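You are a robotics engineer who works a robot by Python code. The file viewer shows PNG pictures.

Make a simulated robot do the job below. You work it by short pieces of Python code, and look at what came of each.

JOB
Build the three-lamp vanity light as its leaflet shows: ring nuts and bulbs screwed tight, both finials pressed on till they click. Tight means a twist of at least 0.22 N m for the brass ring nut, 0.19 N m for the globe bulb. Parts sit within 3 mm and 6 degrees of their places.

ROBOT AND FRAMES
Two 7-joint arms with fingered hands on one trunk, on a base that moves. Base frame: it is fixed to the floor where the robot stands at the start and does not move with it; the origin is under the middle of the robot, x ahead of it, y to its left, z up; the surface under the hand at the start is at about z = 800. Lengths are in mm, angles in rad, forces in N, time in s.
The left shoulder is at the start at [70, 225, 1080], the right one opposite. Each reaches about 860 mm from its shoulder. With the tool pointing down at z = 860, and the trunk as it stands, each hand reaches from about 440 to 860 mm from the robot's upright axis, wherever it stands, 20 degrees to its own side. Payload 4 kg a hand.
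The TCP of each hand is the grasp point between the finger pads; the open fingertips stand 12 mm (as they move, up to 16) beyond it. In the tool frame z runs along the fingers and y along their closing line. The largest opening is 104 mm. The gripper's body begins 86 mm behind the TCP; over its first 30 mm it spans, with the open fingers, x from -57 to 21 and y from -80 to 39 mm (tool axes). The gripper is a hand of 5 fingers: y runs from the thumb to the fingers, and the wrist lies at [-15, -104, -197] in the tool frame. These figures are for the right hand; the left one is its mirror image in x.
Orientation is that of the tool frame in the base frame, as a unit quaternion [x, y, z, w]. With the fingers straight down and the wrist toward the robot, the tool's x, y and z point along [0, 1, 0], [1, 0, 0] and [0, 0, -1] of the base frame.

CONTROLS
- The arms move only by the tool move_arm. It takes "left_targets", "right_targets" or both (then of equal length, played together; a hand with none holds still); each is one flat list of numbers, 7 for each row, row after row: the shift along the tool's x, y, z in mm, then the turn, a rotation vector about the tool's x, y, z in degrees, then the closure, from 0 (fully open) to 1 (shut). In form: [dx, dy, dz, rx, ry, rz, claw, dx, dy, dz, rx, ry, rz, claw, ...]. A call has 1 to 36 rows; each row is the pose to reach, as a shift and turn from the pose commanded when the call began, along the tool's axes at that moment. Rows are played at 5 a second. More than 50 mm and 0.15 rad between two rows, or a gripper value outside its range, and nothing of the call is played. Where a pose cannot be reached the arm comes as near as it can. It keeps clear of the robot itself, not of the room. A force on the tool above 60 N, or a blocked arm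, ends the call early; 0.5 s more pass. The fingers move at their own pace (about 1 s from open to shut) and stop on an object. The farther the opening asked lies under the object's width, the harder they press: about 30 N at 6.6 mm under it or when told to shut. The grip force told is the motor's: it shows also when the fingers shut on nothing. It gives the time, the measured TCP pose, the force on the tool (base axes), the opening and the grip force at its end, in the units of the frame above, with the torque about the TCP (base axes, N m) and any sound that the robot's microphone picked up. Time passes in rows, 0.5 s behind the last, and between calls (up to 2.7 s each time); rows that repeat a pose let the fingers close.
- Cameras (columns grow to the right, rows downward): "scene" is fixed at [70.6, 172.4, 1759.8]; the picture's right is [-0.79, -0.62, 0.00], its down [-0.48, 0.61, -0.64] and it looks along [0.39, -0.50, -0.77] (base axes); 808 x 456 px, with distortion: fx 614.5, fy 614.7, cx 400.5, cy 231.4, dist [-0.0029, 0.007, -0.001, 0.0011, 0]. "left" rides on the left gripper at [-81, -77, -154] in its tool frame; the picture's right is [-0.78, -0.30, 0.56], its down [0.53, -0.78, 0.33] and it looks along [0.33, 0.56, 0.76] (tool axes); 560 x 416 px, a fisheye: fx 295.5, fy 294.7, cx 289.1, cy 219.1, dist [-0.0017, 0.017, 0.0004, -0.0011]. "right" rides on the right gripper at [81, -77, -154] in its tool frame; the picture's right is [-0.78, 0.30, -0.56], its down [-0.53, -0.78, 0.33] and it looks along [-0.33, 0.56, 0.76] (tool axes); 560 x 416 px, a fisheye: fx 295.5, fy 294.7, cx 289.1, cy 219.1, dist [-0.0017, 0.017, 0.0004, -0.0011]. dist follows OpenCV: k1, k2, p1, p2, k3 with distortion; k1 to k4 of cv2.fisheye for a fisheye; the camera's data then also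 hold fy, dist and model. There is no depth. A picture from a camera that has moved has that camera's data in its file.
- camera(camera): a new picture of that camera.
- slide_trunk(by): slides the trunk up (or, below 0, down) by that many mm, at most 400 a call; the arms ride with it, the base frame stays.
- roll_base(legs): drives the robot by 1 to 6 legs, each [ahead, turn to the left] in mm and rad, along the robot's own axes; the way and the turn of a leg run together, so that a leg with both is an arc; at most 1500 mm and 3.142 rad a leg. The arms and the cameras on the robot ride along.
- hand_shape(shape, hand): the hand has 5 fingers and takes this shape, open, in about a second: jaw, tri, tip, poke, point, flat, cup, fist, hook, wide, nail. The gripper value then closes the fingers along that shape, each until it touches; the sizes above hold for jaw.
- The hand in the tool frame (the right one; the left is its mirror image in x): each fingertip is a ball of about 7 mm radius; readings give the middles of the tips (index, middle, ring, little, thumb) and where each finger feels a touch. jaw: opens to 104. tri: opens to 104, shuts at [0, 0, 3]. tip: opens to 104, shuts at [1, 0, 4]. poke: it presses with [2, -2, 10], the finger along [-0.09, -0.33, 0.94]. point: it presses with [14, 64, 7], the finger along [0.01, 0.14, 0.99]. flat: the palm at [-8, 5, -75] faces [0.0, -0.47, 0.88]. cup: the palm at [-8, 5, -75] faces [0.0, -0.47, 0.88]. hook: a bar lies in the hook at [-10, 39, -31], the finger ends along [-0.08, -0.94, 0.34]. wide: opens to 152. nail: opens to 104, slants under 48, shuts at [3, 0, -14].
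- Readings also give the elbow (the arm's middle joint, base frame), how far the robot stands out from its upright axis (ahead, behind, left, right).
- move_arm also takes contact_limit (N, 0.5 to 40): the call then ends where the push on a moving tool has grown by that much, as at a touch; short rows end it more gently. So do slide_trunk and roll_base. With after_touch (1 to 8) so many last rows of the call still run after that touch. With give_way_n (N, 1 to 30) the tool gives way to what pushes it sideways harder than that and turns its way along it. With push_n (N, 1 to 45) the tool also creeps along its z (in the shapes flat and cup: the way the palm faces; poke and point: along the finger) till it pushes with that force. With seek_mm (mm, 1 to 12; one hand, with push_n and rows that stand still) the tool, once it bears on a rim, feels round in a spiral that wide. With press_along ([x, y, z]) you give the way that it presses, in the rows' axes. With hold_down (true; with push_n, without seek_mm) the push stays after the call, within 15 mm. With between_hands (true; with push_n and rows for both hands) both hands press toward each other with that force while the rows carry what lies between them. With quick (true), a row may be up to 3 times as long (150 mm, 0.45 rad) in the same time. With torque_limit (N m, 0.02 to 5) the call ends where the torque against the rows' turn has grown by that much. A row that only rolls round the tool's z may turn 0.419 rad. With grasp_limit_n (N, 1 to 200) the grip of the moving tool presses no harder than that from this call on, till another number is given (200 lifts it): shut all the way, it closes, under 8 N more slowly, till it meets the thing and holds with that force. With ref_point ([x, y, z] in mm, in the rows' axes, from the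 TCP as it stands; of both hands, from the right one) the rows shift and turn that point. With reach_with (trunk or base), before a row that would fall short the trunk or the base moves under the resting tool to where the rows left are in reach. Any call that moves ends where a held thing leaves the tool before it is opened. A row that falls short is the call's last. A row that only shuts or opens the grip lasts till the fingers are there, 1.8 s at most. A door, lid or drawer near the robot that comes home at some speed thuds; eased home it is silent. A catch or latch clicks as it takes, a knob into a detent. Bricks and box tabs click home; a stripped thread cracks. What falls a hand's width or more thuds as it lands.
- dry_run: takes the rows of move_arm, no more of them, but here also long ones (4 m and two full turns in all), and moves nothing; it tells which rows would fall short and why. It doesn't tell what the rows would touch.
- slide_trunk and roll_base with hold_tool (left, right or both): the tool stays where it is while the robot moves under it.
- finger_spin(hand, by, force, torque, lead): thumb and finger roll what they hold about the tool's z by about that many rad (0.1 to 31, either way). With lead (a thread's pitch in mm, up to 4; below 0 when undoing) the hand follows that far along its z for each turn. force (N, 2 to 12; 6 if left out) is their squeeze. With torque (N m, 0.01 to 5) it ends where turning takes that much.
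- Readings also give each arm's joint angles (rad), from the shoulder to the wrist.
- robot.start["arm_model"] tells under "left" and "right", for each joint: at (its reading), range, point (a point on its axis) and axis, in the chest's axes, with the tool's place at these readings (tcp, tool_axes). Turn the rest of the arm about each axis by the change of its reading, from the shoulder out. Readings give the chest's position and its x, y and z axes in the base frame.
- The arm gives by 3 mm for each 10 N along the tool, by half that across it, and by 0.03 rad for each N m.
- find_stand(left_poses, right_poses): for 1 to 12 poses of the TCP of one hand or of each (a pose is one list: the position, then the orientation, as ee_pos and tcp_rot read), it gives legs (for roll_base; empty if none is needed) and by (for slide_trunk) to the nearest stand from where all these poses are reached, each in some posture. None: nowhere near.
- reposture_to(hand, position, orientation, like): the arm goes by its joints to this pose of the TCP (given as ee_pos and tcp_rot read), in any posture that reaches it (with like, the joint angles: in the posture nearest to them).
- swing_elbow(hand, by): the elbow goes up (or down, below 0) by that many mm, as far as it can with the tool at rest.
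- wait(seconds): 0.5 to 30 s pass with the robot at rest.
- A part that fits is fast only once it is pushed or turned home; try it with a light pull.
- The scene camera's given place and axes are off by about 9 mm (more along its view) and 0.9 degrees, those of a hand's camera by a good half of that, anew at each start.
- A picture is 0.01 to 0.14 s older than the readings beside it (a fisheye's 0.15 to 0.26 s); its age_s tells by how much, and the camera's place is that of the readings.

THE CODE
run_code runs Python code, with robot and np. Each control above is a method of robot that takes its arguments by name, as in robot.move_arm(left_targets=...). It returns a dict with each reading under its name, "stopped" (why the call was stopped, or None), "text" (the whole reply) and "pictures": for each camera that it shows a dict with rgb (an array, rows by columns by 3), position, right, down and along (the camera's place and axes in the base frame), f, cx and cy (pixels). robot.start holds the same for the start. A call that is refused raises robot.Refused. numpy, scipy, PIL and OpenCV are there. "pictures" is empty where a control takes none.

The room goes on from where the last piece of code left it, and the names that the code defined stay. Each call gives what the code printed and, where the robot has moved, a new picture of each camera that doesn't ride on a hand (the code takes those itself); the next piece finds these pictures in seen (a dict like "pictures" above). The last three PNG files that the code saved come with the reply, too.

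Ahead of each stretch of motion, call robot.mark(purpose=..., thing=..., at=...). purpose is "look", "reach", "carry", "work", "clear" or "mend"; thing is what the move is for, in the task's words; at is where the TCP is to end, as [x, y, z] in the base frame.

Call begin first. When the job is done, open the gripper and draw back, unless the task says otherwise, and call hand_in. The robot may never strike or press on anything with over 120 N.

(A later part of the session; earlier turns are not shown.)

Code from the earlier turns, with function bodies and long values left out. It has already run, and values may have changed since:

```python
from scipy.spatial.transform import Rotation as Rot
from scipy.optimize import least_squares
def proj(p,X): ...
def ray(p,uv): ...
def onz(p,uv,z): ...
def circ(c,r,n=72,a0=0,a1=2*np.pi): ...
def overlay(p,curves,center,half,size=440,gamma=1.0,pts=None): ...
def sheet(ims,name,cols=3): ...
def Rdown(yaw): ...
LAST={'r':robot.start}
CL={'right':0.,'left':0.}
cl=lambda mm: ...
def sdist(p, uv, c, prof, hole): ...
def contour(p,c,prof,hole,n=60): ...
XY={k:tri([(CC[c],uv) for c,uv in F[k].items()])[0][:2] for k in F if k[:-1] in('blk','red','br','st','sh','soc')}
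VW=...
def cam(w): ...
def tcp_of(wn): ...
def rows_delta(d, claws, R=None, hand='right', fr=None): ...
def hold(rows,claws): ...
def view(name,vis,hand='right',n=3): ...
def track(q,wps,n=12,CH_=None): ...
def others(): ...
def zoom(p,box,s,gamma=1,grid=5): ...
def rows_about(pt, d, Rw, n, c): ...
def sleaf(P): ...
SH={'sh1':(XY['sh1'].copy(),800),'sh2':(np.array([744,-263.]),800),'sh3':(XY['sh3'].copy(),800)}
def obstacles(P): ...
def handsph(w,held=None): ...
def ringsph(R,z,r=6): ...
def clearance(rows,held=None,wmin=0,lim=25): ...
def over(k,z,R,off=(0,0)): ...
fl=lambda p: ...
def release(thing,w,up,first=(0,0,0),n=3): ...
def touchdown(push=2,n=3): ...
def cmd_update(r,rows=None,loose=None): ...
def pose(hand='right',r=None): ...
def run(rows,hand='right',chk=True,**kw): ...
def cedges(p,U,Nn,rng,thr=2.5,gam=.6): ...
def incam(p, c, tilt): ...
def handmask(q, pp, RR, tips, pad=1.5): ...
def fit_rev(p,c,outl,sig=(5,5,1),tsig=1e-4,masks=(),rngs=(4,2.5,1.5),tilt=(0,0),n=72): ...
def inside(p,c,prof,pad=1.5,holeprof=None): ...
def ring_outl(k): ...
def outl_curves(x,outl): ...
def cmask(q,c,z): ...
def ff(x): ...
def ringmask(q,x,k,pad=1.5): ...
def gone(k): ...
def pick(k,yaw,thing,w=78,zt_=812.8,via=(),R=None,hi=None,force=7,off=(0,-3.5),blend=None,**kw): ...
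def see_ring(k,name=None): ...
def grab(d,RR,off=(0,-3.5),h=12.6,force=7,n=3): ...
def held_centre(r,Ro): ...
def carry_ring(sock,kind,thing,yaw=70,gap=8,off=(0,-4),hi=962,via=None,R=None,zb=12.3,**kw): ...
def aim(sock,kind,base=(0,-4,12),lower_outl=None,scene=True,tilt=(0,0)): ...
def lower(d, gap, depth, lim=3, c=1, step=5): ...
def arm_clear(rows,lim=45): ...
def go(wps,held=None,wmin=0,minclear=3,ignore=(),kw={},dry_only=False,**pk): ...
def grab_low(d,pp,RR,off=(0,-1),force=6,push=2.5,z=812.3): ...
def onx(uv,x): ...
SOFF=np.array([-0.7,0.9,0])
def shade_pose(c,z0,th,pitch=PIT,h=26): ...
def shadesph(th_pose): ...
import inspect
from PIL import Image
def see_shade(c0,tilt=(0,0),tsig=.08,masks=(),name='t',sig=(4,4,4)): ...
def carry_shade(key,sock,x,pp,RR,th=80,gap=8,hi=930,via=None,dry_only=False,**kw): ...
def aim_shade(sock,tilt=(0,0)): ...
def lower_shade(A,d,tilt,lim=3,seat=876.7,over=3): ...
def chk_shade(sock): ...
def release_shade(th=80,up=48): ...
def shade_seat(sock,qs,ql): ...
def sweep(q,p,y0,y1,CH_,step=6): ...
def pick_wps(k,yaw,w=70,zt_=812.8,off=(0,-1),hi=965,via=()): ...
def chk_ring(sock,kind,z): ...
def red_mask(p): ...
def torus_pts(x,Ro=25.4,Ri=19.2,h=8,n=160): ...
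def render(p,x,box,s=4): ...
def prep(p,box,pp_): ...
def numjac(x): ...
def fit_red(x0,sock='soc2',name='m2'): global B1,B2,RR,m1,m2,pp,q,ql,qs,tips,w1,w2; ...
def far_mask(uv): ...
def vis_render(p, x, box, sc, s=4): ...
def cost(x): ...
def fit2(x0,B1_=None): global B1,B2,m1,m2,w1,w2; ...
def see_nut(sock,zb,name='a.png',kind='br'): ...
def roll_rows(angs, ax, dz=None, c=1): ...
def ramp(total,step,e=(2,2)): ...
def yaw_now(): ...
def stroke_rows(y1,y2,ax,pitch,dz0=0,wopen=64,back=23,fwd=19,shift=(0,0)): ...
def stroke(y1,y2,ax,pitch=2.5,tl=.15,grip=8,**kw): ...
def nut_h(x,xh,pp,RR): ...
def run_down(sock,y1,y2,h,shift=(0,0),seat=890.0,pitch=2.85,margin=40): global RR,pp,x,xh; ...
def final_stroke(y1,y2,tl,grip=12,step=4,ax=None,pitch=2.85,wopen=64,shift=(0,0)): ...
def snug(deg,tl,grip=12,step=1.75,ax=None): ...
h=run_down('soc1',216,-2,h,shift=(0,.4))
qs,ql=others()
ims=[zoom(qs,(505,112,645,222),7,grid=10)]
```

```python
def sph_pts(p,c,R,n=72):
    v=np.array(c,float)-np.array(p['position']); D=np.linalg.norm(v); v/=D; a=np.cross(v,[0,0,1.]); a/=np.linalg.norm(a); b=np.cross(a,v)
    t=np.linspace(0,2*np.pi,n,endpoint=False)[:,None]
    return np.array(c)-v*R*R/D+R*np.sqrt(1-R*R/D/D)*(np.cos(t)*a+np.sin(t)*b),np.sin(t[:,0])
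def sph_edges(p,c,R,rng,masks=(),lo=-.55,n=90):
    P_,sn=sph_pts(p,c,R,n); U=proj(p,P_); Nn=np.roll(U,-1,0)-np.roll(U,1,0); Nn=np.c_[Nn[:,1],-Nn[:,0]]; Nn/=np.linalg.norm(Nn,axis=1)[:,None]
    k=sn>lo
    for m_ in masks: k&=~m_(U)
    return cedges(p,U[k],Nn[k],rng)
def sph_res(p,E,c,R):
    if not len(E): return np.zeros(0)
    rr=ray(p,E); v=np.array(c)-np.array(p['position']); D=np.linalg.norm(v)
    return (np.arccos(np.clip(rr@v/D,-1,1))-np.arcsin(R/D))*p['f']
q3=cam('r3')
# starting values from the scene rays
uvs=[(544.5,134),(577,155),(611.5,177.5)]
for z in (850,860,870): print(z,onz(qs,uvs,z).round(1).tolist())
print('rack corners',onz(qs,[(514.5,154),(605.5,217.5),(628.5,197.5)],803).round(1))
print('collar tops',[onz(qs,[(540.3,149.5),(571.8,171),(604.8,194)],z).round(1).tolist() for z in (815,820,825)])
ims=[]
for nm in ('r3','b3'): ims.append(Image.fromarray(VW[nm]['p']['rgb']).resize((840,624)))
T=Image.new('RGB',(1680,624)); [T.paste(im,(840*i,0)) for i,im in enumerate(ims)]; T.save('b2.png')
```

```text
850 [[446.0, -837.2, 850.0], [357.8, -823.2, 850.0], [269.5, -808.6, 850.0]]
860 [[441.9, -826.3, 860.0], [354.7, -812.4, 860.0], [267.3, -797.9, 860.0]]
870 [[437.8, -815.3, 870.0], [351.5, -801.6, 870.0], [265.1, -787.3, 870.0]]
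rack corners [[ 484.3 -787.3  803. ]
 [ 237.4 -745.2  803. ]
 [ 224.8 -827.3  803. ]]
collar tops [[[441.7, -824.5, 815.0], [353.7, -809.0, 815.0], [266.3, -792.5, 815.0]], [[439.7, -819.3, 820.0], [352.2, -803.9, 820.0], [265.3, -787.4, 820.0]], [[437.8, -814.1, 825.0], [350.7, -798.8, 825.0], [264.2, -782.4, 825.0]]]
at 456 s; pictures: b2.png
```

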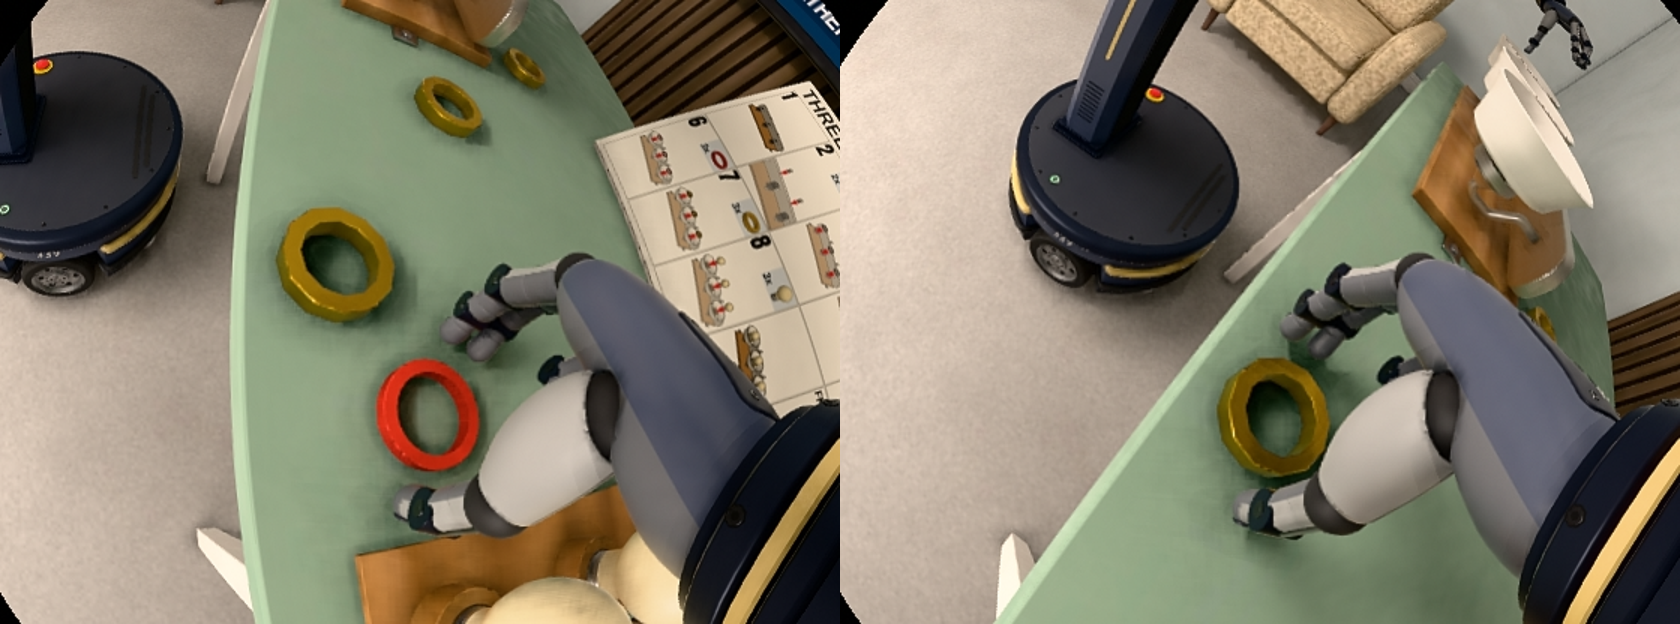

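```python
v=np.array([440,-821,353,-807,266,-792.5,865,28.5]); v0=v.copy()
ct=lambda v,i:np.array([v[2*i],v[2*i+1],v[6]])
for rng in (4,3,2,1.5):
    OB=[(qs,i,sph_edges(qs,ct(v,i),v[7],min(rng,2.5))) for i in range(3)]
    OB.append((q3,2,sph_edges(q3,ct(v,2)+SOFF,v[7],rng*3,lo=-2,masks=[lambda U:(U[:,0]<330)|(U[:,0]>412)|(U[:,1]>412)],n=200)))
    OB.append((q3,1,sph_edges(q3,ct(v,1)+SOFF,v[7],rng*2,lo=-2,masks=[lambda U:(U[:,0]>428)|((U[:,1]>368)&(U[:,1]<400))|(U[:,1]>412)],n=200)))
    o=least_squares(lambda v:np.r_[np.concatenate([sph_res(p_,E_,ct(v,i)+(SOFF if p_ is q3 else 0),v[7])*(1 if p_ is qs else .3) for p_,i,E_ in OB]),(v-v0)/6],v,loss='soft_l1',f_scale=.4); v=o.x
print(v.round(1),[len(o_[2]) for o_ in OB])
sheet([overlay(qs,[sph_pts(qs,ct(v,i),v[7])[0] for i in range(3)],ct(v,1),56,700),overlay(q3,[sph_pts(q3,ct(v,i)+SOFF,v[7])[0] for i in (1,2)],np.array([300,-795,845.]),90,700,pts=np.vstack([OB[3][2],OB[4][2]]))],'b2.png',2)
BULB={f'b{i+1}':(ct(v,i)[:2],v[6]) for i in range(3)}; RB=v[7]
CH=np.array(LAST['r']['chest position']); q0=np.array(LAST['r']['right_joint angles']); p0,R0_=pose()
for k,yaws in (('b3',(30,0,-30)),('b2',(10,-20,-50)),('b1',(-20,-45,-60))):
    for yw in yaws:
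        print(k,yw); c_=BULB[k][0]
        track(q0,[(np.r_[p0[:2],970],34),(np.r_[c_,960],yw),(np.r_[c_,865],yw)])
```

```text
[ 440.4 -821.1  353.6 -807.1  266.9 -792.6  865.2   27.9] [62, 62, 62, 56, 30]
b3 30
True [419.  16. 970.] [ 1.74  0.48 -1.8   2.22  0.95 -1.14  1.34] elbow [ 368. -357. 1232.] wrist [ 341.  -55. 1167.]
False [ 267. -793.  960.] [ 1.64  1.46 -2.29  0.17  2.83 -1.65 -1.85] elbow [ 122. -550. 1177.] wrist [ 183. -854. 1158.]
False [ 267. -793.  865.] [ 0.77  1.31 -0.56  0.06  1.95 -1.62 -1.95] elbow [ 148. -539. 1128.] wrist [ 205. -839. 1070.]
b3 0
True [419.  16. 970.] [ 1.74  0.48 -1.8   2.22  0.95 -1.14  1.34] elbow [ 368. -357. 1232.] wrist [ 341.  -55. 1167.]
True [ 267. -793.  960.] [ 2.1   1.88 -1.86  0.91  1.86 -1.28 -1.02] elbow [   0. -543. 1140.] wrist [ 162. -808. 1157.]
True [ 267. -793.  865.] [ 2.29  1.89 -2.31  0.81  2.05 -1.09 -1.19] elbow [  11. -542. 1118.] wrist [ 162. -808. 1062.]
b3 -30
True [419.  16. 970.] [ 1.74  0.48 -1.8   2.22  0.95 -1.14  1.34] elbow [ 368. -357. 1232.] wrist [ 341.  -55. 1167.]
True [ 267. -793.  960.] [ 2.08  2.03 -1.81  1.27  1.45 -1.09 -0.26] elbow [ -41. -528. 1119.] wrist [ 169. -753. 1157.]
True [ 267. -793.  865.] [ 2.19  2.05 -2.13  1.19  1.52 -0.85 -0.34] elbow [ -37. -524. 1097.] wrist [ 169. -753. 1062.]
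b2 10
True [419.  16. 970.] [ 1.74  0.48 -1.8   2.22  0.95 -1.14  1.34] elbow [ 368. -357. 1232.] wrist [ 341.  -55. 1167.]
False [ 354. -807.  960.] [ 1.54  1.33 -2.16  0.13  2.83 -1.39 -1.48] elbow [ 162. -540. 1172.] wrist [ 253. -837. 1157.]
False [ 354. -807.  865.] [ 0.96  1.26 -1.45  0.07  2.69 -1.32 -1.57] elbow [ 169. -531. 1119.] wrist [ 248. -827. 1063.]
b2 -20
True [419.  16. 970.] [ 1.74  0.48 -1.8   2.22  0.95 -1.14  1.34] elbow [ 368. -357. 1232.] wrist [ 341.  -55. 1167.]
True [ 354. -807.  960.] [ 2.01  1.72 -1.99  0.92  1.82 -0.97 -0.53] elbow [  45. -553. 1166.] wrist [ 250. -785. 1157.]
True [ 354. -807.  865.] [ 1.96  1.61 -2.48  0.82  2.43 -0.67 -0.82] elbow [  74. -554. 1171.] wrist [ 250. -785. 1062.]
b2 -50
True [419.  16. 970.] [ 1.74  0.48 -1.8   2.22  0.95 -1.14  1.34] elbow [ 368. -357. 1232.] wrist [ 341.  -55. 1167.]
True [ 354. -807.  960.] [ 1.97  1.78 -1.93  1.18  1.27 -0.95  0.36] elbow [  26. -550. 1161.] wrist [ 275. -737. 1157.]
True [ 354. -807.  865.] [ 1.89  1.7  -2.26  1.1   1.43 -0.61  0.44] elbow [  47. -553. 1166.] wrist [ 275. -737. 1062.]
b1 -20
True [419.  16. 970.] [ 1.74  0.48 -1.8   2.22  0.95 -1.14  1.34] elbow [ 368. -357. 1232.] wrist [ 341.  -55. 1167.]
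True [ 440. -821.  960.] [ 1.68  1.3  -2.08  0.38  2.4  -0.94 -0.77] elbow [ 173. -537. 1188.] wrist [ 337. -799. 1157.]
False [ 440. -821.  865.] [ 1.13  1.1  -1.89  0.06  2.83 -0.95 -1.01] elbow [ 217. -509. 1109.] wrist [ 345. -786. 1049.]
b1 -45
True [419.  16. 970.] [ 1.74  0.48 -1.8   2.22  0.95 -1.14  1.34] elbow [ 368. -357. 1232.] wrist [ 341.  -55. 1167.]
True [ 440. -821.  960.] [ 1.82  1.44 -2.03  0.78  1.66 -0.81  0.14] elbow [ 129. -549. 1192.] wrist [ 356. -758. 1157.]
True [ 440. -821.  865.] [ 1.46  1.34 -2.07  0.66  2.04 -0.55  0.02] elbow [ 159. -541. 1167.] wrist [ 356. -758. 1062.]
b1 -60
True [419.  16. 970.] [ 1.74  0.48 -1.8   2.22  0.95 -1.14  1.34] elbow [ 368. -357. 1232.] wrist [ 341.  -55. 1167.]
True [ 440. -821.  960.] [ 1.81  1.43 -2.01  0.85  1.38 -0.88  0.59] elbow [ 132. -548. 1193.] wrist [ 375. -738. 1157.]
True [ 440. -821.  865.] [ 1.51  1.34 -2.09  0.74  1.62 -0.61  0.62] elbow [ 161. -541. 1171.] wrist [ 375. -738. 1062.]
at 456 s; pictures: b2.png
```

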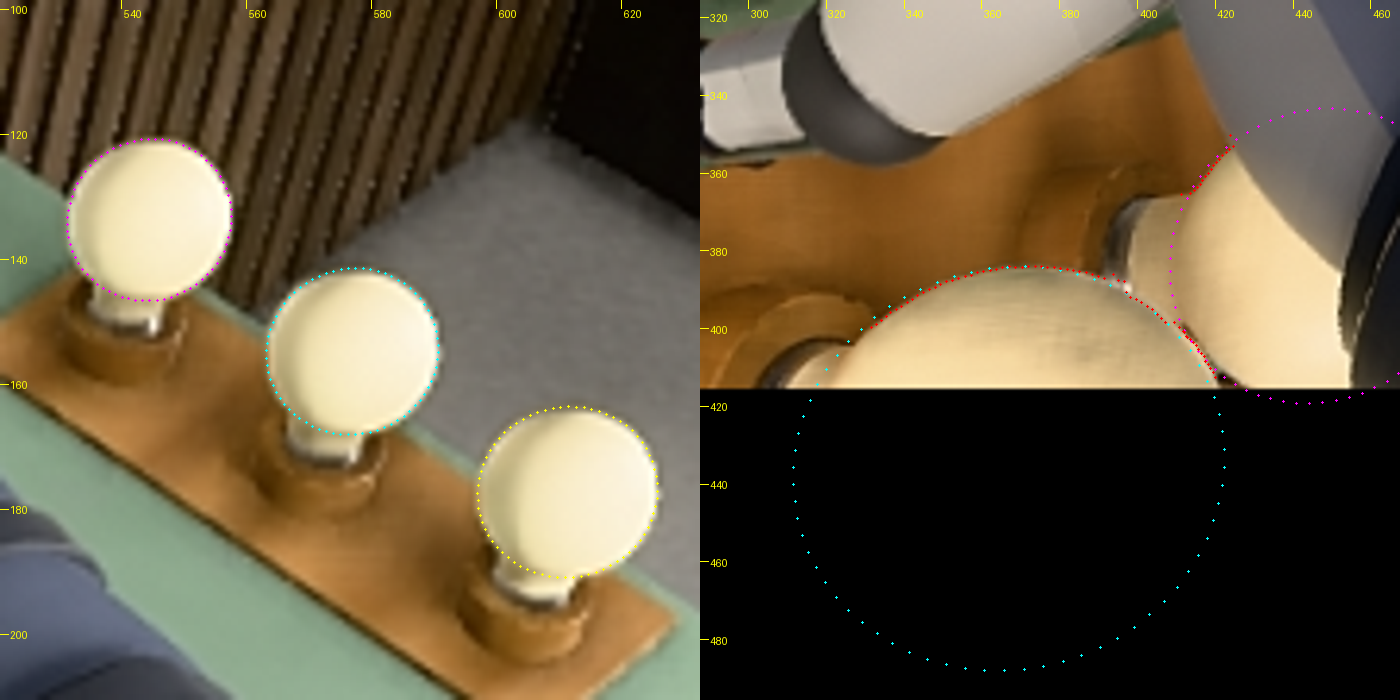

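```python
gone('br1')
r=release('brass ring nut',64,64)
def reach_bulb(k,yaw,w=78,hi=962,via=(),dry_only=False,blend=None,**kw):
    c_,z_=BULB[k]; R=Rdown(yaw); tgt=np.r_[c_,z_+3.5]+SOFF*0-R@np.array([0,-1.5,0])
    wps=list(via)+[(np.r_[tgt[:2],hi],R,cl(w)),(tgt,R,cl(w))]
    if not dry_only: robot.mark(purpose='reach',thing='globe bulb',at=fl(tgt))
    return go(wps,blend=blend or [55]*(len(wps)-1)+[0],dry_only=dry_only,**kw)
rows=reach_bulb('b1',-52,dry_only=True)
```

```text
t 458.4 stopped: None | pos [421.1  15.2 963.6] yaw 33.0 z [ 0.  0. -1.] | F [0.8, -0.5, 0.6] T [0.03, -0.02, -0.03] | open 65.3 grip 0.0
    right_fingertips: [[8.6, 39.4, 4.7], [-8.6, 39.2, 3.5], [-24.8, -6.9, -54.9], [-37.2, -8.2, -62.0], [-0.3, -39.9, 3.2]]
    right joints allow a turn about the tool's z of: [1.92, -4.014]
23 rows; clearance {'b1': (5.5, 23, [0.0, -46.0, 3.0]), 'b2': (24.0, 23, [0.0, -46.0, 3.0])} arm {} elbow to [ 158. -542. 1170.] [ 1.51  1.35 -2.09  0.71  1.82 -0.57  0.32]
(True, 'every row is in reach')
at 458 s; pictures: scene
```

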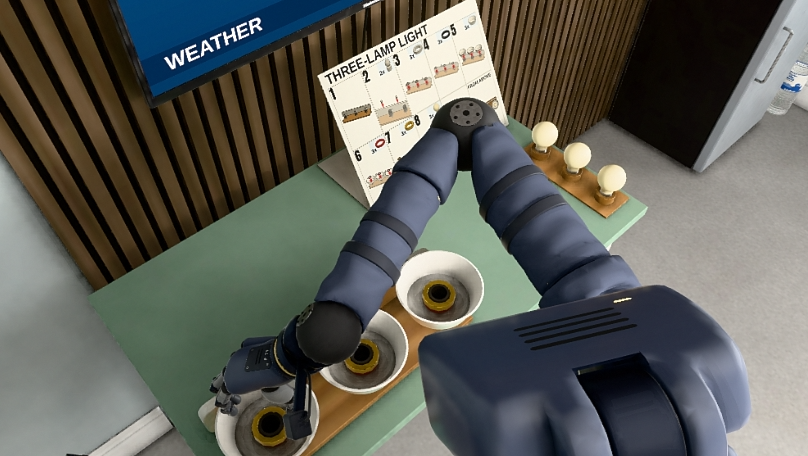

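```python
r=reach_bulb('b1',-52,via=[(np.array([462,-260,968.]),Rdown(8),cl(70))],blend=[150,55,0])
```

```text
23 rows; clearance {'b1': (5.5, 23, [0.0, -46.0, 3.0]), 'b2': (24.0, 23, [0.0, -46.0, 3.0])} arm {} elbow to [ 158. -542. 1170.] [ 1.51  1.35 -2.09  0.71  1.82 -0.57  0.32]
t 463.4 stopped: None | pos [ 436.4 -821.7  869.8] yaw -52.4 z [-0.  0. -1.] | F [-0.3, 0.2, -0.2] T [-0.03, 0.0, 0.01] | open 80.0 grip 0.1
    right_fingertips: [[8.8, 45.5, 4.0], [-8.8, 45.5, 4.4], [-24.8, -6.9, -54.9], [-37.2, -8.2, -62.0], [-0.2, -46.3, 3.1]]
    right joints allow a turn about the tool's z of: [1.047, 0.0]
   q [1.461, 1.375, -2.004, 0.74, 1.751, -0.579, 0.356] elbow [146.7, -544.1, 1173.2]
at 463 s; pictures: scene
```

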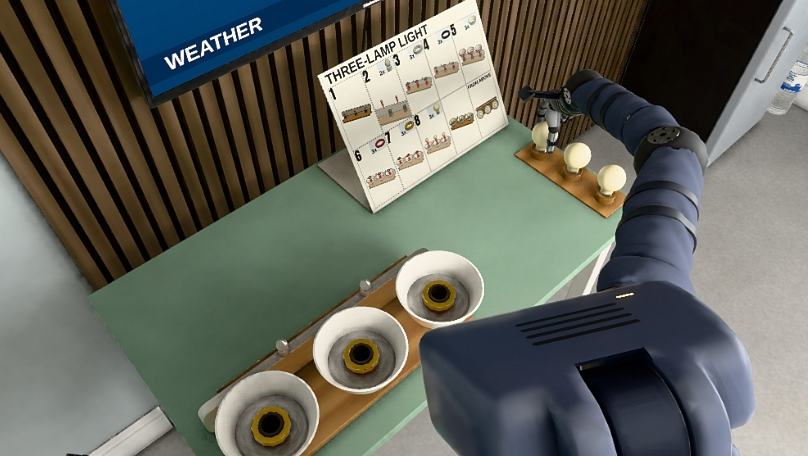

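```python
def see_globe(c0,name='t',sig=(4,4,3),R=None,masks=()):
    view(name,[]); q=cam(name); pp,RR=tcp_of(name)
    if name=='t': del VW['t']
    hm=handmask(q,pp,RR,LAST['r']['right_fingertips'],pad=3); c=np.array(c0,float); R=R or RB
    for rng in (8,5,3,2):
        E=sph_edges(q,c,R,rng,masks=[hm]+list(masks),lo=-2,n=120)
        o=least_squares(lambda c_:np.r_[sph_res(q,E,c_,R),(c_-c0)/np.array(sig)],c,loss='soft_l1',f_scale=.1*rng); c=o.x
    print('globe',c,'res %.2f'%np.median(np.abs(sph_res(q,E,c,R))),'tcp',pp,'in tool',RR.T@(c-pp))
    return c,E,q,pp,RR,hm
c,E,q,pp,RR,hm=see_globe(np.r_[BULB['b1'][0],BULB['b1'][1]],name='g1',sig=(4,4,1))
overlay(q,[sph_pts(q,c,RB)[0],circ(np.r_[c[:2],818],20),circ(np.r_[c[:2],804],20),circ(np.r_[c[:2],826],13)],c-[0,0,15],85,900,pts=E).save('a.png')
```

```text
globe [ 439.83 -820.38  863.14] res 0.19 tcp [ 435.78 -821.12  869.97] in tool [3.66 1.89 6.83]
at 463 s; pictures: a.png
```

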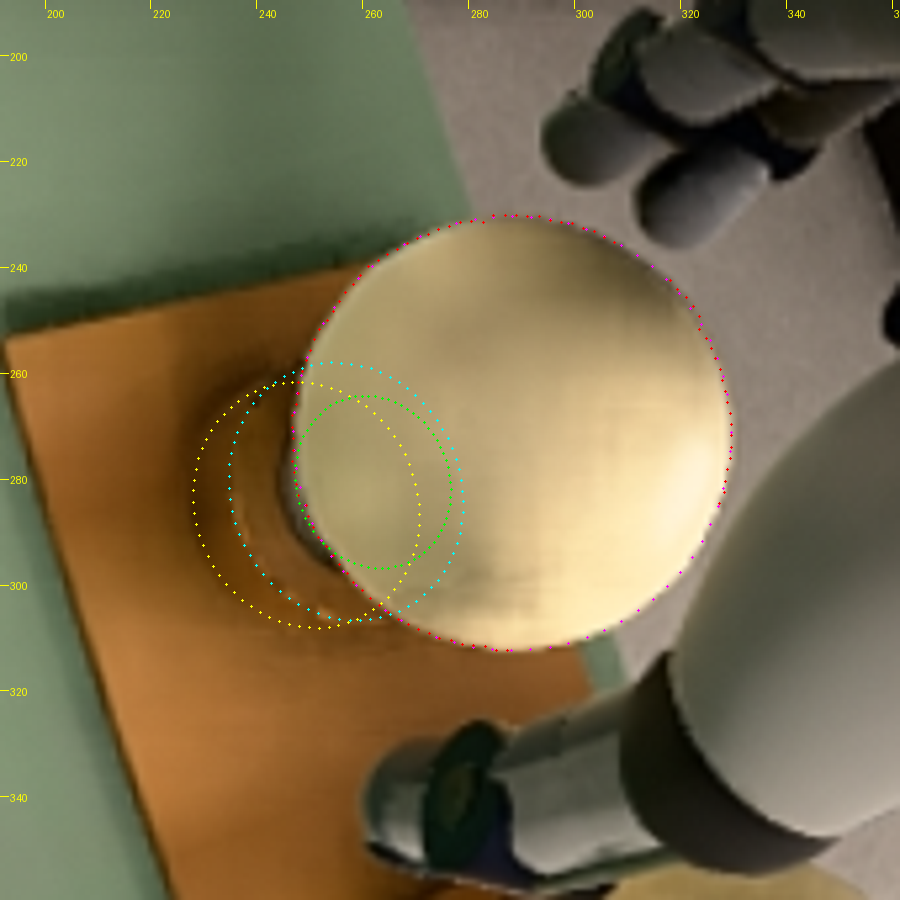

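```python
RB=27.5
c,E,q,pp,RR,hm=see_globe(np.r_[BULB['b1'][0],BULB['b1'][1]],sig=(4,4,1))
GT=np.array([-.3,-1.6,3.8])
def grab_bulb(c,pp,RR,force=7):
    dd=c-pp-RR@GT; print('shift',dd)
    return run(hold(rows_delta(dd,[CL['right']]*2,fr=[.7,1]),[1]*2),grasp_limit_n=force)
r=grab_bulb(c,pp,RR)
```

```text
globe [ 440.03 -818.9   865.23] res 0.18 tcp [ 435.78 -821.12  869.97] in tool [4.72 0.84 4.75]
shift [ 5.47  1.13 -0.95]
t 466.0 stopped: None | pos [ 442.2 -821.2  867.6] yaw -52.4 z [-0.  0. -1.] | F [-1.5, -0.6, 0.4] T [0.02, 0.0, -0.02] | open 47.9 grip 6.9
    right_fingertips: [[9.4, 27.5, 4.6], [-8.6, 26.5, 4.0], [-24.8, -7.7, -57.4], [-36.2, -7.9, -62.5], [-0.2, -37.8, 3.0]]
    right_touch: [[6.3, 22.6, 3.3], [-7.4, 22.4, 2.1], -, -, [-0.2, -31.2, 4.6]]
    right joints allow a turn about the tool's z of: [0.873, 0.0]
at 466 s; pictures: scene
```

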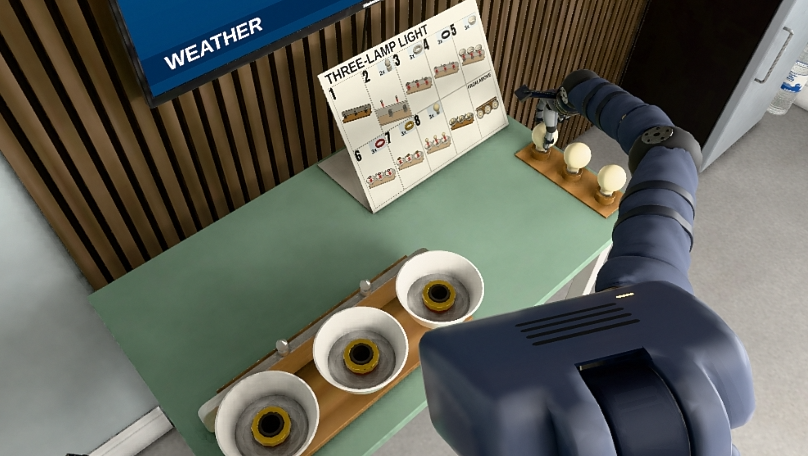

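```python
c2,E,q,pp2,RR2,hm=see_globe(np.r_[c[:2],865.2],name='g2',sig=(4,4,1))
qs,ql=others()
sheet([overlay(q,[sph_pts(q,c2,RB)[0],circ(np.r_[c2[:2],818],20),circ(np.r_[c2[:2],818],13)],c2-[0,0,15],60,700,gamma=.7),zoom(qs,(515,110,575,170),700/60,grid=10)],'a.png',2)
BL=61.5
def carry_bulb(k,sock,g,yaw,gap=12,hi=1008,via=(),dry_only=False,blend=None,**kw):
    R=Rdown(yaw); tgt=np.r_[XY[sock],904.4+gap+BL]+SOFF-R@g; p0,R0_=pose()
    held=[tuple(g)+(27.5,),tuple(g+[0,0,32])+(14,),tuple(g+[0,0,BL-12])+(12.5,)]
    BULB.pop(k,None)
    wps=[(p0+[0,0,40],R0_,1),(np.r_[p0[:2]+[-8,25],hi-25],R0_,1)]+list(via)+[(np.r_[tgt[:2],hi],R,1),(tgt,R,1)]
    if not dry_only: robot.mark(purpose='carry',thing='globe bulb',at=fl(tgt))
    return go(wps,held=held,wmin=48,blend=blend or [10,60]+[120]*len(via)+[25,0],dry_only=dry_only,**{**dict(v=42,w=.14,ease=(4,3)),**kw})
g=RR2.T@(c2-pp2); sv=dict(BULB)
rows=carry_bulb('b1','soc1',g,100,via=[(np.array([455,-400,1010.]),Rdown(25),1)],dry_only=True); BULB.update(sv)
```

```text
globe [ 437.87 -815.84  866.86] res 0.12 tcp [ 441.9  -820.87  867.94] in tool [-0.12 -6.44  1.09]
26 rows; clearance {'sh3': (23.4, 16, [-0.0, -6.0, 51.0]), 'sh2': (21.8, 22, [-0.0, -6.0, 51.0]), 'sh1': (21.3, 23, [-0.0, -6.0, 51.0]), 'soc1': (11.4, 26, [-0.0, -6.0, 51.0])} arm {} elbow to [ 365. -373. 1224.] [ 1.7   0.52 -1.77  1.89  1.96 -0.83 -0.54]
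(True, 'every row is in reach')
at 466 s; pictures: scene, a.png
```

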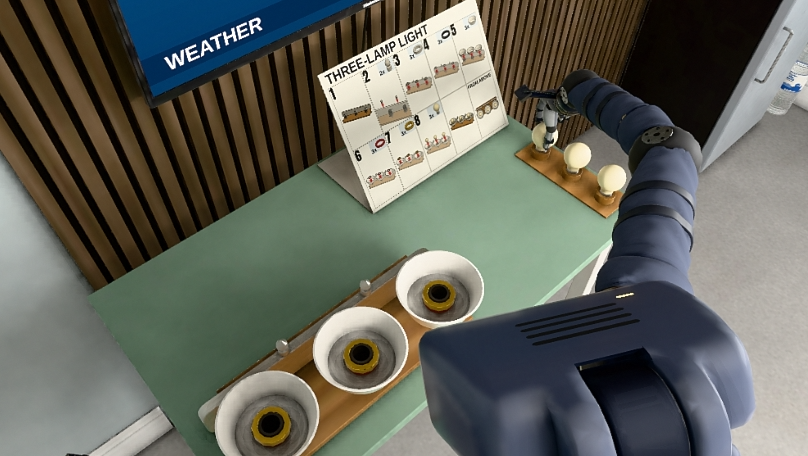

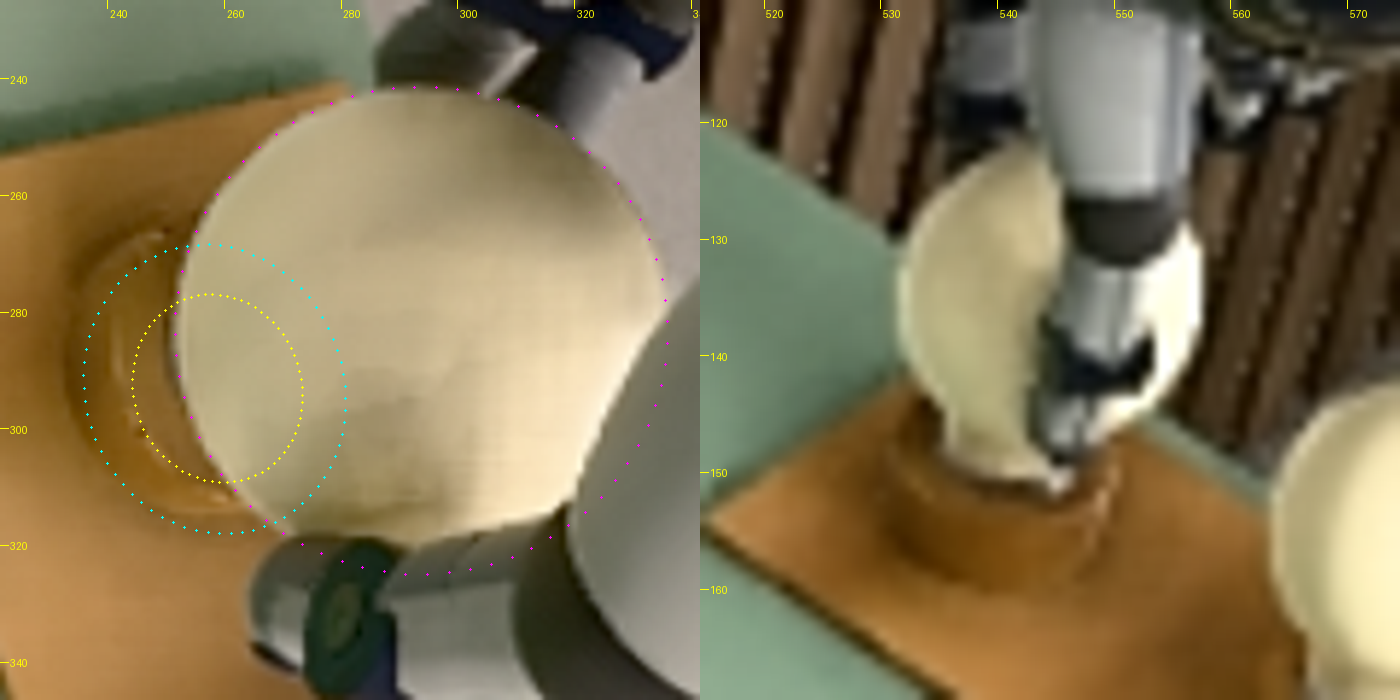

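```python
g=np.array([-.5,-3.5,2.7])
r=carry_bulb('b1','soc1',g,100,gap=13,via=[(np.array([455,-400,1010.]),Rdown(25),1)])
```

```text
26 rows; clearance {'sh3': (22.4, 16, [-0.0, -4.0, 52.0]), 'sh2': (20.3, 22, [-0.0, -4.0, 52.0]), 'sh1': (19.7, 23, [-0.0, -4.0, 52.0]), 'soc1': (12.4, 26, [-0.0, -4.0, 52.0])} arm {} elbow to [ 363. -376. 1225.] [ 1.71  0.53 -1.77  1.9   1.96 -0.83 -0.54]
t 471.7 stopped: None | pos [417.   18.6 978.8] yaw 100.1 z [-0. -0. -1.] | F [-0.1, 0.4, -1.3] T [-0.03, -0.03, 0.01] | open 46.4 grip 6.8
    right_fingertips: [[9.1, 25.9, 4.1], [-8.2, 26.0, 4.0], [-24.8, -4.2, -66.3], [-37.7, -4.4, -69.7], [-0.2, -37.8, 3.0]]
    right_touch: [[8.4, 20.7, 2.6], [-6.8, 21.9, 2.4], -, -, [-0.5, -30.8, 4.4]]
    right joints allow a turn about the tool's z of: [3.316, -2.793]
   q [1.723, 0.531, -1.784, 1.895, 1.984, -0.826, -0.559] elbow [362.5, -376.0, 1228.2]
at 472 s; pictures: scene
```

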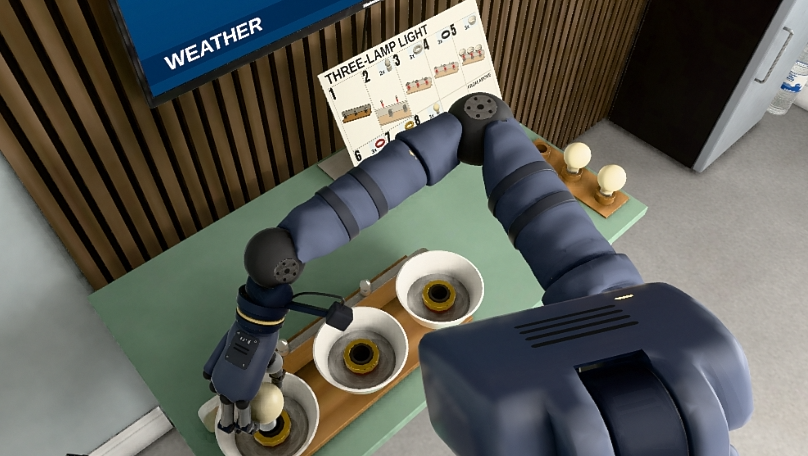

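```python
p0,R0_=pose()
c,E,q,pp,RR,hm=see_globe(p0+R0_@np.array([-.9,-5.5,2.7]),name='g3',sig=(3,3,1))
qs,ql=others(); s0=np.r_[XY['soc1'],904.4]
sheet([overlay(q,[sph_pts(q,c,RB)[0],circ(s0+SOFF,13.3)],c-[0,0,30],60,660,gamma=.6),overlay(qs,[circ(s0,13.3)],s0+[0,0,35],40,660,gamma=.7),overlay(ql,[circ(s0,17),sph_pts(ql,c-SOFF,RB)[0]],s0+[0,0,45],60,660,gamma=.8)],'a.png',3)
```

```text
globe [418.69  15.36 975.11] res 0.33 tcp [416.87  19.08 979.64] in tool [-1.15 -3.98  4.53]
at 472 s; pictures: a.png
```

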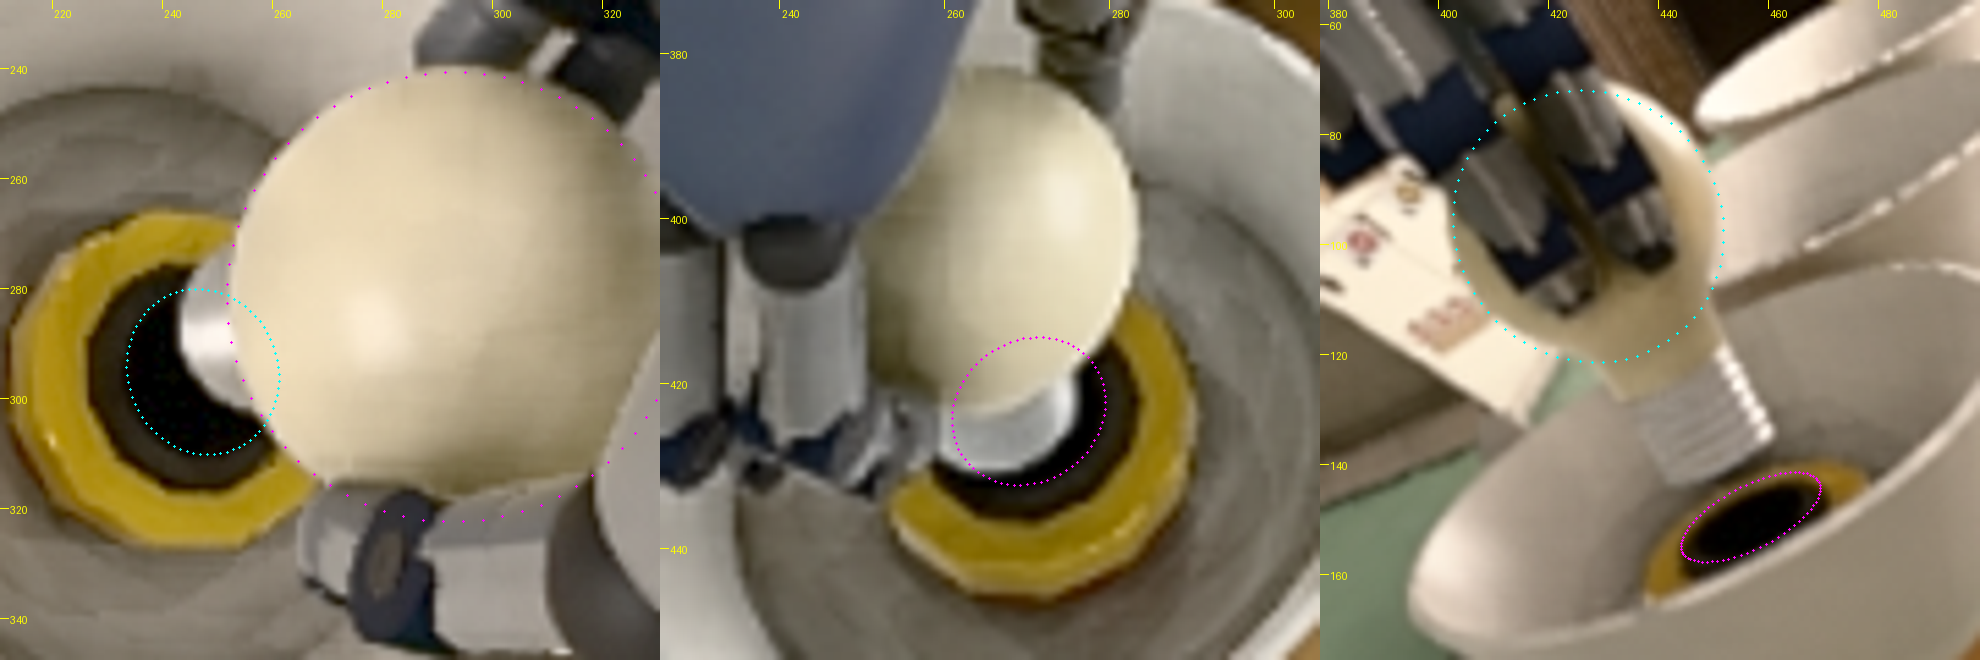

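```python
def bulb_geom(x,L):
    Rr=Rot.from_rotvec([x[3],x[4],0]).as_matrix(); return x[:3]+Rr@np.array([0,0,L])
def fit_bulb(sock,c,free=False,use=('right','scene','left'),x0=None,name='a.png'):
    global BL,RBASE
    tips=LAST['r']['right_fingertips']; Z=np.zeros(3)
    cams={'right':q,'scene':qs,'left':ql}; cams={k:cams[k] for k in use}; off={}; hms={}
    x=np.r_[c[:3]-SOFF-[0,0,BL],0,0] if x0 is None else np.array(x0,float); L,Rb=BL,RBASE
    for k,p_ in cams.items():
        o0=SOFF if k=='right' else Z; hms[k]=handmask(p_,pp-SOFF+o0,RR,tips,pad=3)
        occ=inside(p_,x[:3]+o0,[(Rb+2,-2),(Rb+3,25),(29,50),(29,70)],pad=1.5)
        ms=[hms[k],occ]+([lambda U,p_=p_:sdist(p_,U,np.r_[SH['sh'+sock[-1]][0],877],[(69,47)],False)>-1.5] if k=='left' else [])
        xh,Eh,mh=fit_rev(p_,np.r_[XY[sock],0]+o0,[([(13.3,904.4)],False),([(19,902)],False)] if k!='left' else [([(13.3,904.4)],False)],sig=(2,2,.01) if k!='left' else (2,1,1.5),masks=ms,rngs=(2.5,1.5))
        off[k]=xh[:3]-np.r_[XY[sock],0]; print('  ',k,'offset',off[k],'res %.2f'%mh,len(Eh))
    x00=x.copy()
    for rng in (5,3,2,1.5):
        EB={};EG={}
        for k,p_ in cams.items():
            qq=incam(p_,x[:3]+off[k],x[3:]); gc=bulb_geom(x,L)+off[k]
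            U,Nn=contour(qq,Z,[(Rb,.4),(Rb,19)],False,90)
            keep_=(~hms[k](U))&(sph_res(p_,U,gc,RB)>2)&(sdist(qq,U,Z,[(Rb+1.5,19),(Rb+1.5,35)],False)>1)
            if k=='left': keep_&=sdist(p_,U,np.r_[SH['sh'+sock[-1]][0],877],[(69,47)],False)<-1.5
            EB[k]=cedges(p_,U[keep_],Nn[keep_],rng if k!='scene' else min(rng,3))
            EG[k]=sph_edges(p_,gc,RB,min(rng,3),masks=[hms[k],lambda U_:sdist(qq,U_,Z,[(Rb+1.5,0),(Rb+2,38)],False)<1 if k!='right' else np.zeros(len(U_),bool)],lo=-2,n=70)
        def f(v):
            x_=v[:5]; L_,R_=(v[5],v[6]) if free else (L,Rb); out=[]
            for k,p_ in cams.items():
                if len(EB[k]): out.append(sdist(incam(p_,x_[:3]+off[k],x_[3:]),EB[k],Z,[(R_,.4),(R_,19)],False))
                out.append(.6*sph_res(p_,EG[k],bulb_geom(x_,L_)+off[k],RB))
            return np.r_[np.concatenate(out),(x_[:3]-x00[:3])/5,(x_[3:]-x00[3:])/.1,(v[5:]-[BL,RBASE])/[3,1]]
        o=least_squares(f,np.r_[x,L,Rb],x_scale=[1,1,1,.02,.02,1,1],loss='soft_l1',f_scale=.3,max_nfev=15); x=o.x[:5]
        if free: L,Rb=o.x[5:]
    if free: BL,RBASE=L,Rb
    print('base bottom - socket top',x[:3]-np.r_[XY[sock],904.4],'tilt',np.degrees(x[3:]),'L %.1f Rb %.1f'%(L,Rb),{k:(len(EB[k]),len(EG[k])) for k in cams})
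    ims=[]
    for k,p_ in cams.items():
        xk=np.r_[x[:3]+off[k],x[3:]]
        ims.append(overlay(p_,outl_curves(xk,[([(Rb,.4),(Rb,19)],False)])+[sph_pts(p_,bulb_geom(xk,L),RB)[0],circ(np.r_[XY[sock],904.4]+off[k],13.3)],xk[:3]+[0,0,25],{'right':55,'scene':34,'left':48}[k],640,gamma=.7,pts=np.vstack([EB[k],EG[k]])))
    sheet(ims,name,3); return x,off
RBASE=12.5
xb,off=fit_bulb('soc1',c,free=True,x0=np.r_[c[:3]-SOFF+[0,4,-60],np.radians([3.5,0])])
```

```text
right offset [-0.64  0.21 -0.  ] res 0.20 79
   scene offset [ 0.02 -0.04 -0.  ] res 0.06 45
   left offset [ 0.55  0.44 -2.27] res 0.14 39
base bottom - socket top [ 4.1   4.23 24.26] tilt [ 1.69 -7.  ] L 49.0 Rb 20.2 {'right': (24, 27), 'scene': (21, 26), 'left': (53, 42)}
at 472 s; pictures: a.png
```

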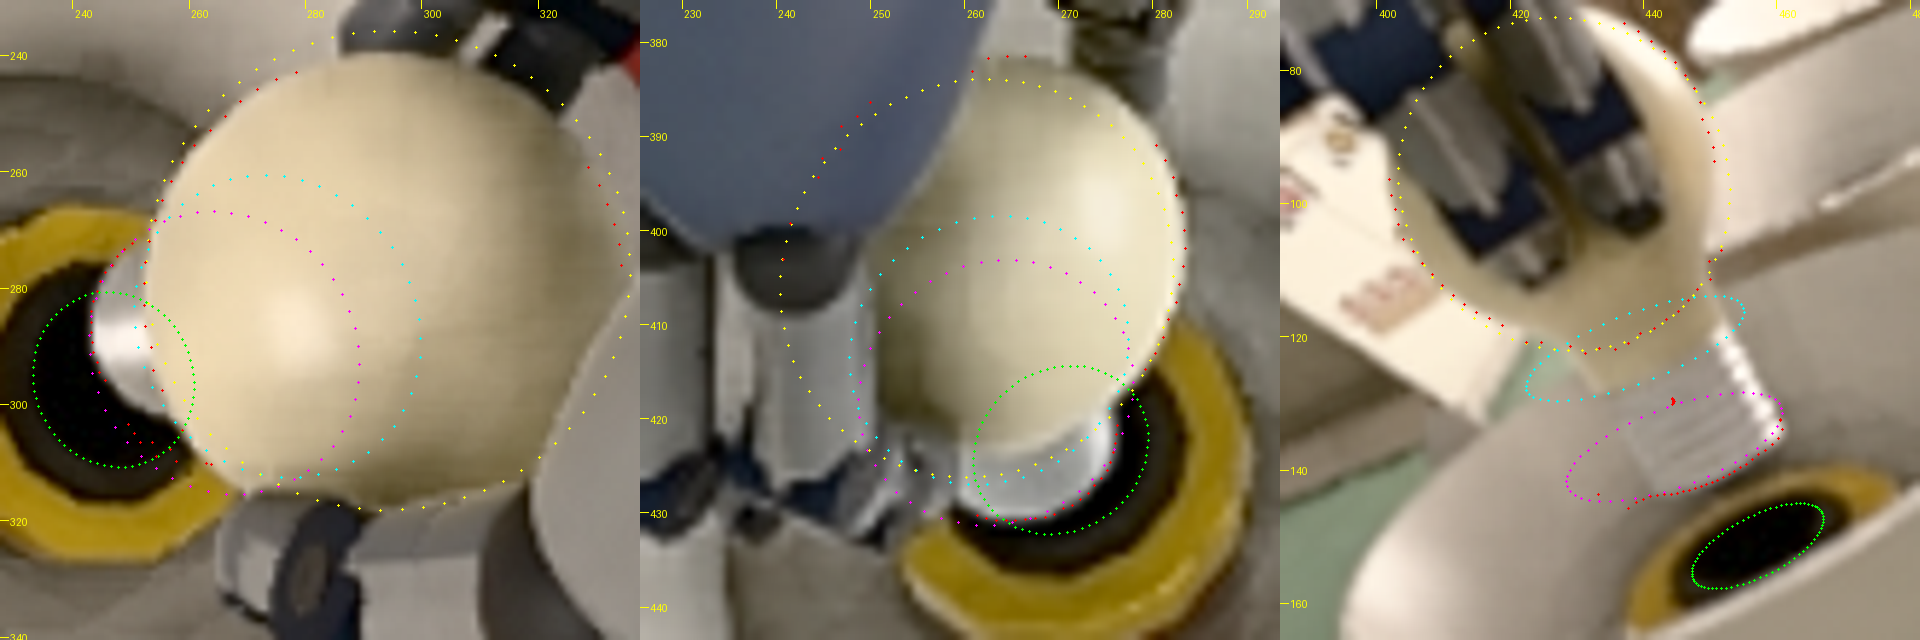

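```python
BL,RBASE=59.,12.3
def shifted(p_,o_): d_=dict(p_); d_['position']=np.array(p_['position'])-o_; return d_
obs=[(shifted(q,off['right']),(256.5,288.5)),(shifted(qs,off['scene']),(267.6,422.2)),(shifted(ql,off['left']),(450.7,138.7))]
def tri3(obs):
    A_=np.zeros((3,3)); b_=np.zeros(3)
    for p_,uv in obs:
        d_=ray(p_,np.array([uv],float))[0]; M=np.eye(3)-np.outer(d_,d_); w=(p_['f']/np.linalg.norm(np.array(p_['position'])-s0))**2; A_+=w*M; b_+=w*M@np.array(p_['position'])
    return np.linalg.solve(A_,b_)
Xb=tri3(obs); Xg=tri3([(obs[0][0],proj(q,c)[0]),(obs[1][0],(263.8,402.3)),(obs[2][0],(427.5,95.7))])
print(Xb-s0,[proj(p_,Xb)[0].round(1) for p_,_ in obs]); print(Xg-s0,[proj(p_,Xg)[0].round(1) for p_,_ in obs],np.linalg.norm(Xg-Xb))
src=inspect.getsource(fit_bulb).replace("/[3,1]]","/[2,.05]]").replace("for rng in (5,3,2,1.5)","for rng in (2.5,2,1.5)").replace("(x_[:3]-x00[:3])/5","(x_[:3]-x00[:3])/2").replace("x_[3:]-x00[3:])/.1","x_[3:]-x00[3:])/.04")
exec(src,globals())
ax_=(Xg-Xb)/np.linalg.norm(Xg-Xb); BL=float(np.linalg.norm(Xg-Xb))
xb,off=fit_bulb('soc1',c,free=True,x0=np.r_[Xb,-ax_[1],ax_[0]])
```

```text
[-2.    3.43 18.02] [array([256.9, 288.3]), array([267.5, 421.1]), array([451.8, 138.9])]
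[-1.5  -1.12 73.83] [array([292.9, 281.6]), array([263.2, 402.3]), array([427.7,  95.5])] 56.00482058057115
   right offset [-0.64  0.21 -0.  ] res 0.20 83
   scene offset [-0.   -0.01 -0.  ] res 0.06 52
   left offset [ 0.74  0.38 -0.72] res 0.42 66
base bottom - socket top [-2.95  4.24 17.85] tilt [4.71 2.08] L 56.1 Rb 12.3 {'right': (29, 28), 'scene': (26, 26), 'left': (42, 39)}
at 472 s; pictures: a.png
```

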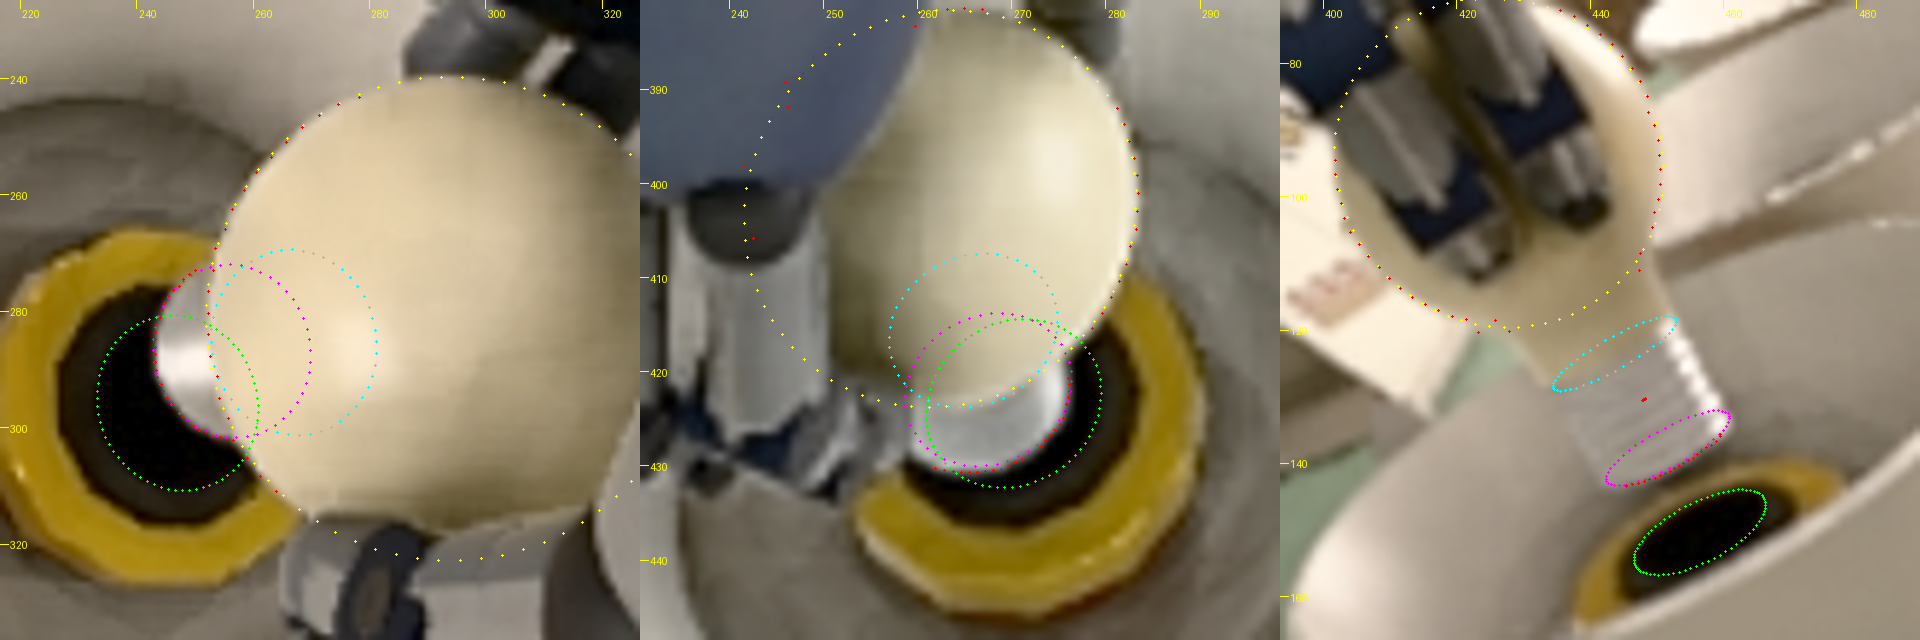

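```python
def trim_bulb(sock,xb,off,to_gap,n=4,extra=(0,0)):
    p0,R0_=pose(); pt=xb[:3]+off['right']+(p0-pp)
    dd=np.r_[XY[sock],904.4+to_gap]-xb[:3]+np.r_[extra,0]
    Rw=Rot.from_rotvec([-xb[3],-xb[4],0]).as_matrix()
    rows=rows_about(pt,dd,Rw,n,1); robot.mark(purpose='carry',thing='globe bulb',at=fl(p0+R0_@np.array(rows[-1][:3])))
    return rows
xb_=np.r_[s0+[-2.5,3.9,17.9],np.radians([4.7,1.3])]
r=run(trim_bulb('soc1',xb_,off,4))
```

```text
t 472.8 stopped: None | pos [418.8  18.2 964.8] yaw 100.1 z [ 0.02 -0.08 -1.  ] | F [-0.2, -0.4, 0.0] T [-0.02, 0.04, 0.01] | open 46.4 grip 7.1
    right_fingertips: [[9.1, 25.9, 4.1], [-8.2, 26.0, 4.0], [-24.8, -4.2, -66.3], [-37.7, -4.4, -69.7], [-0.2, -37.8, 3.0]]
    right_touch: [[7.4, 20.9, 2.4], [-7.2, 22.2, 3.1], -, -, [0.1, -30.8, 3.8]]
    right joints allow a turn about the tool's z of: [3.142, -2.793]
at 473 s; pictures: scene
```

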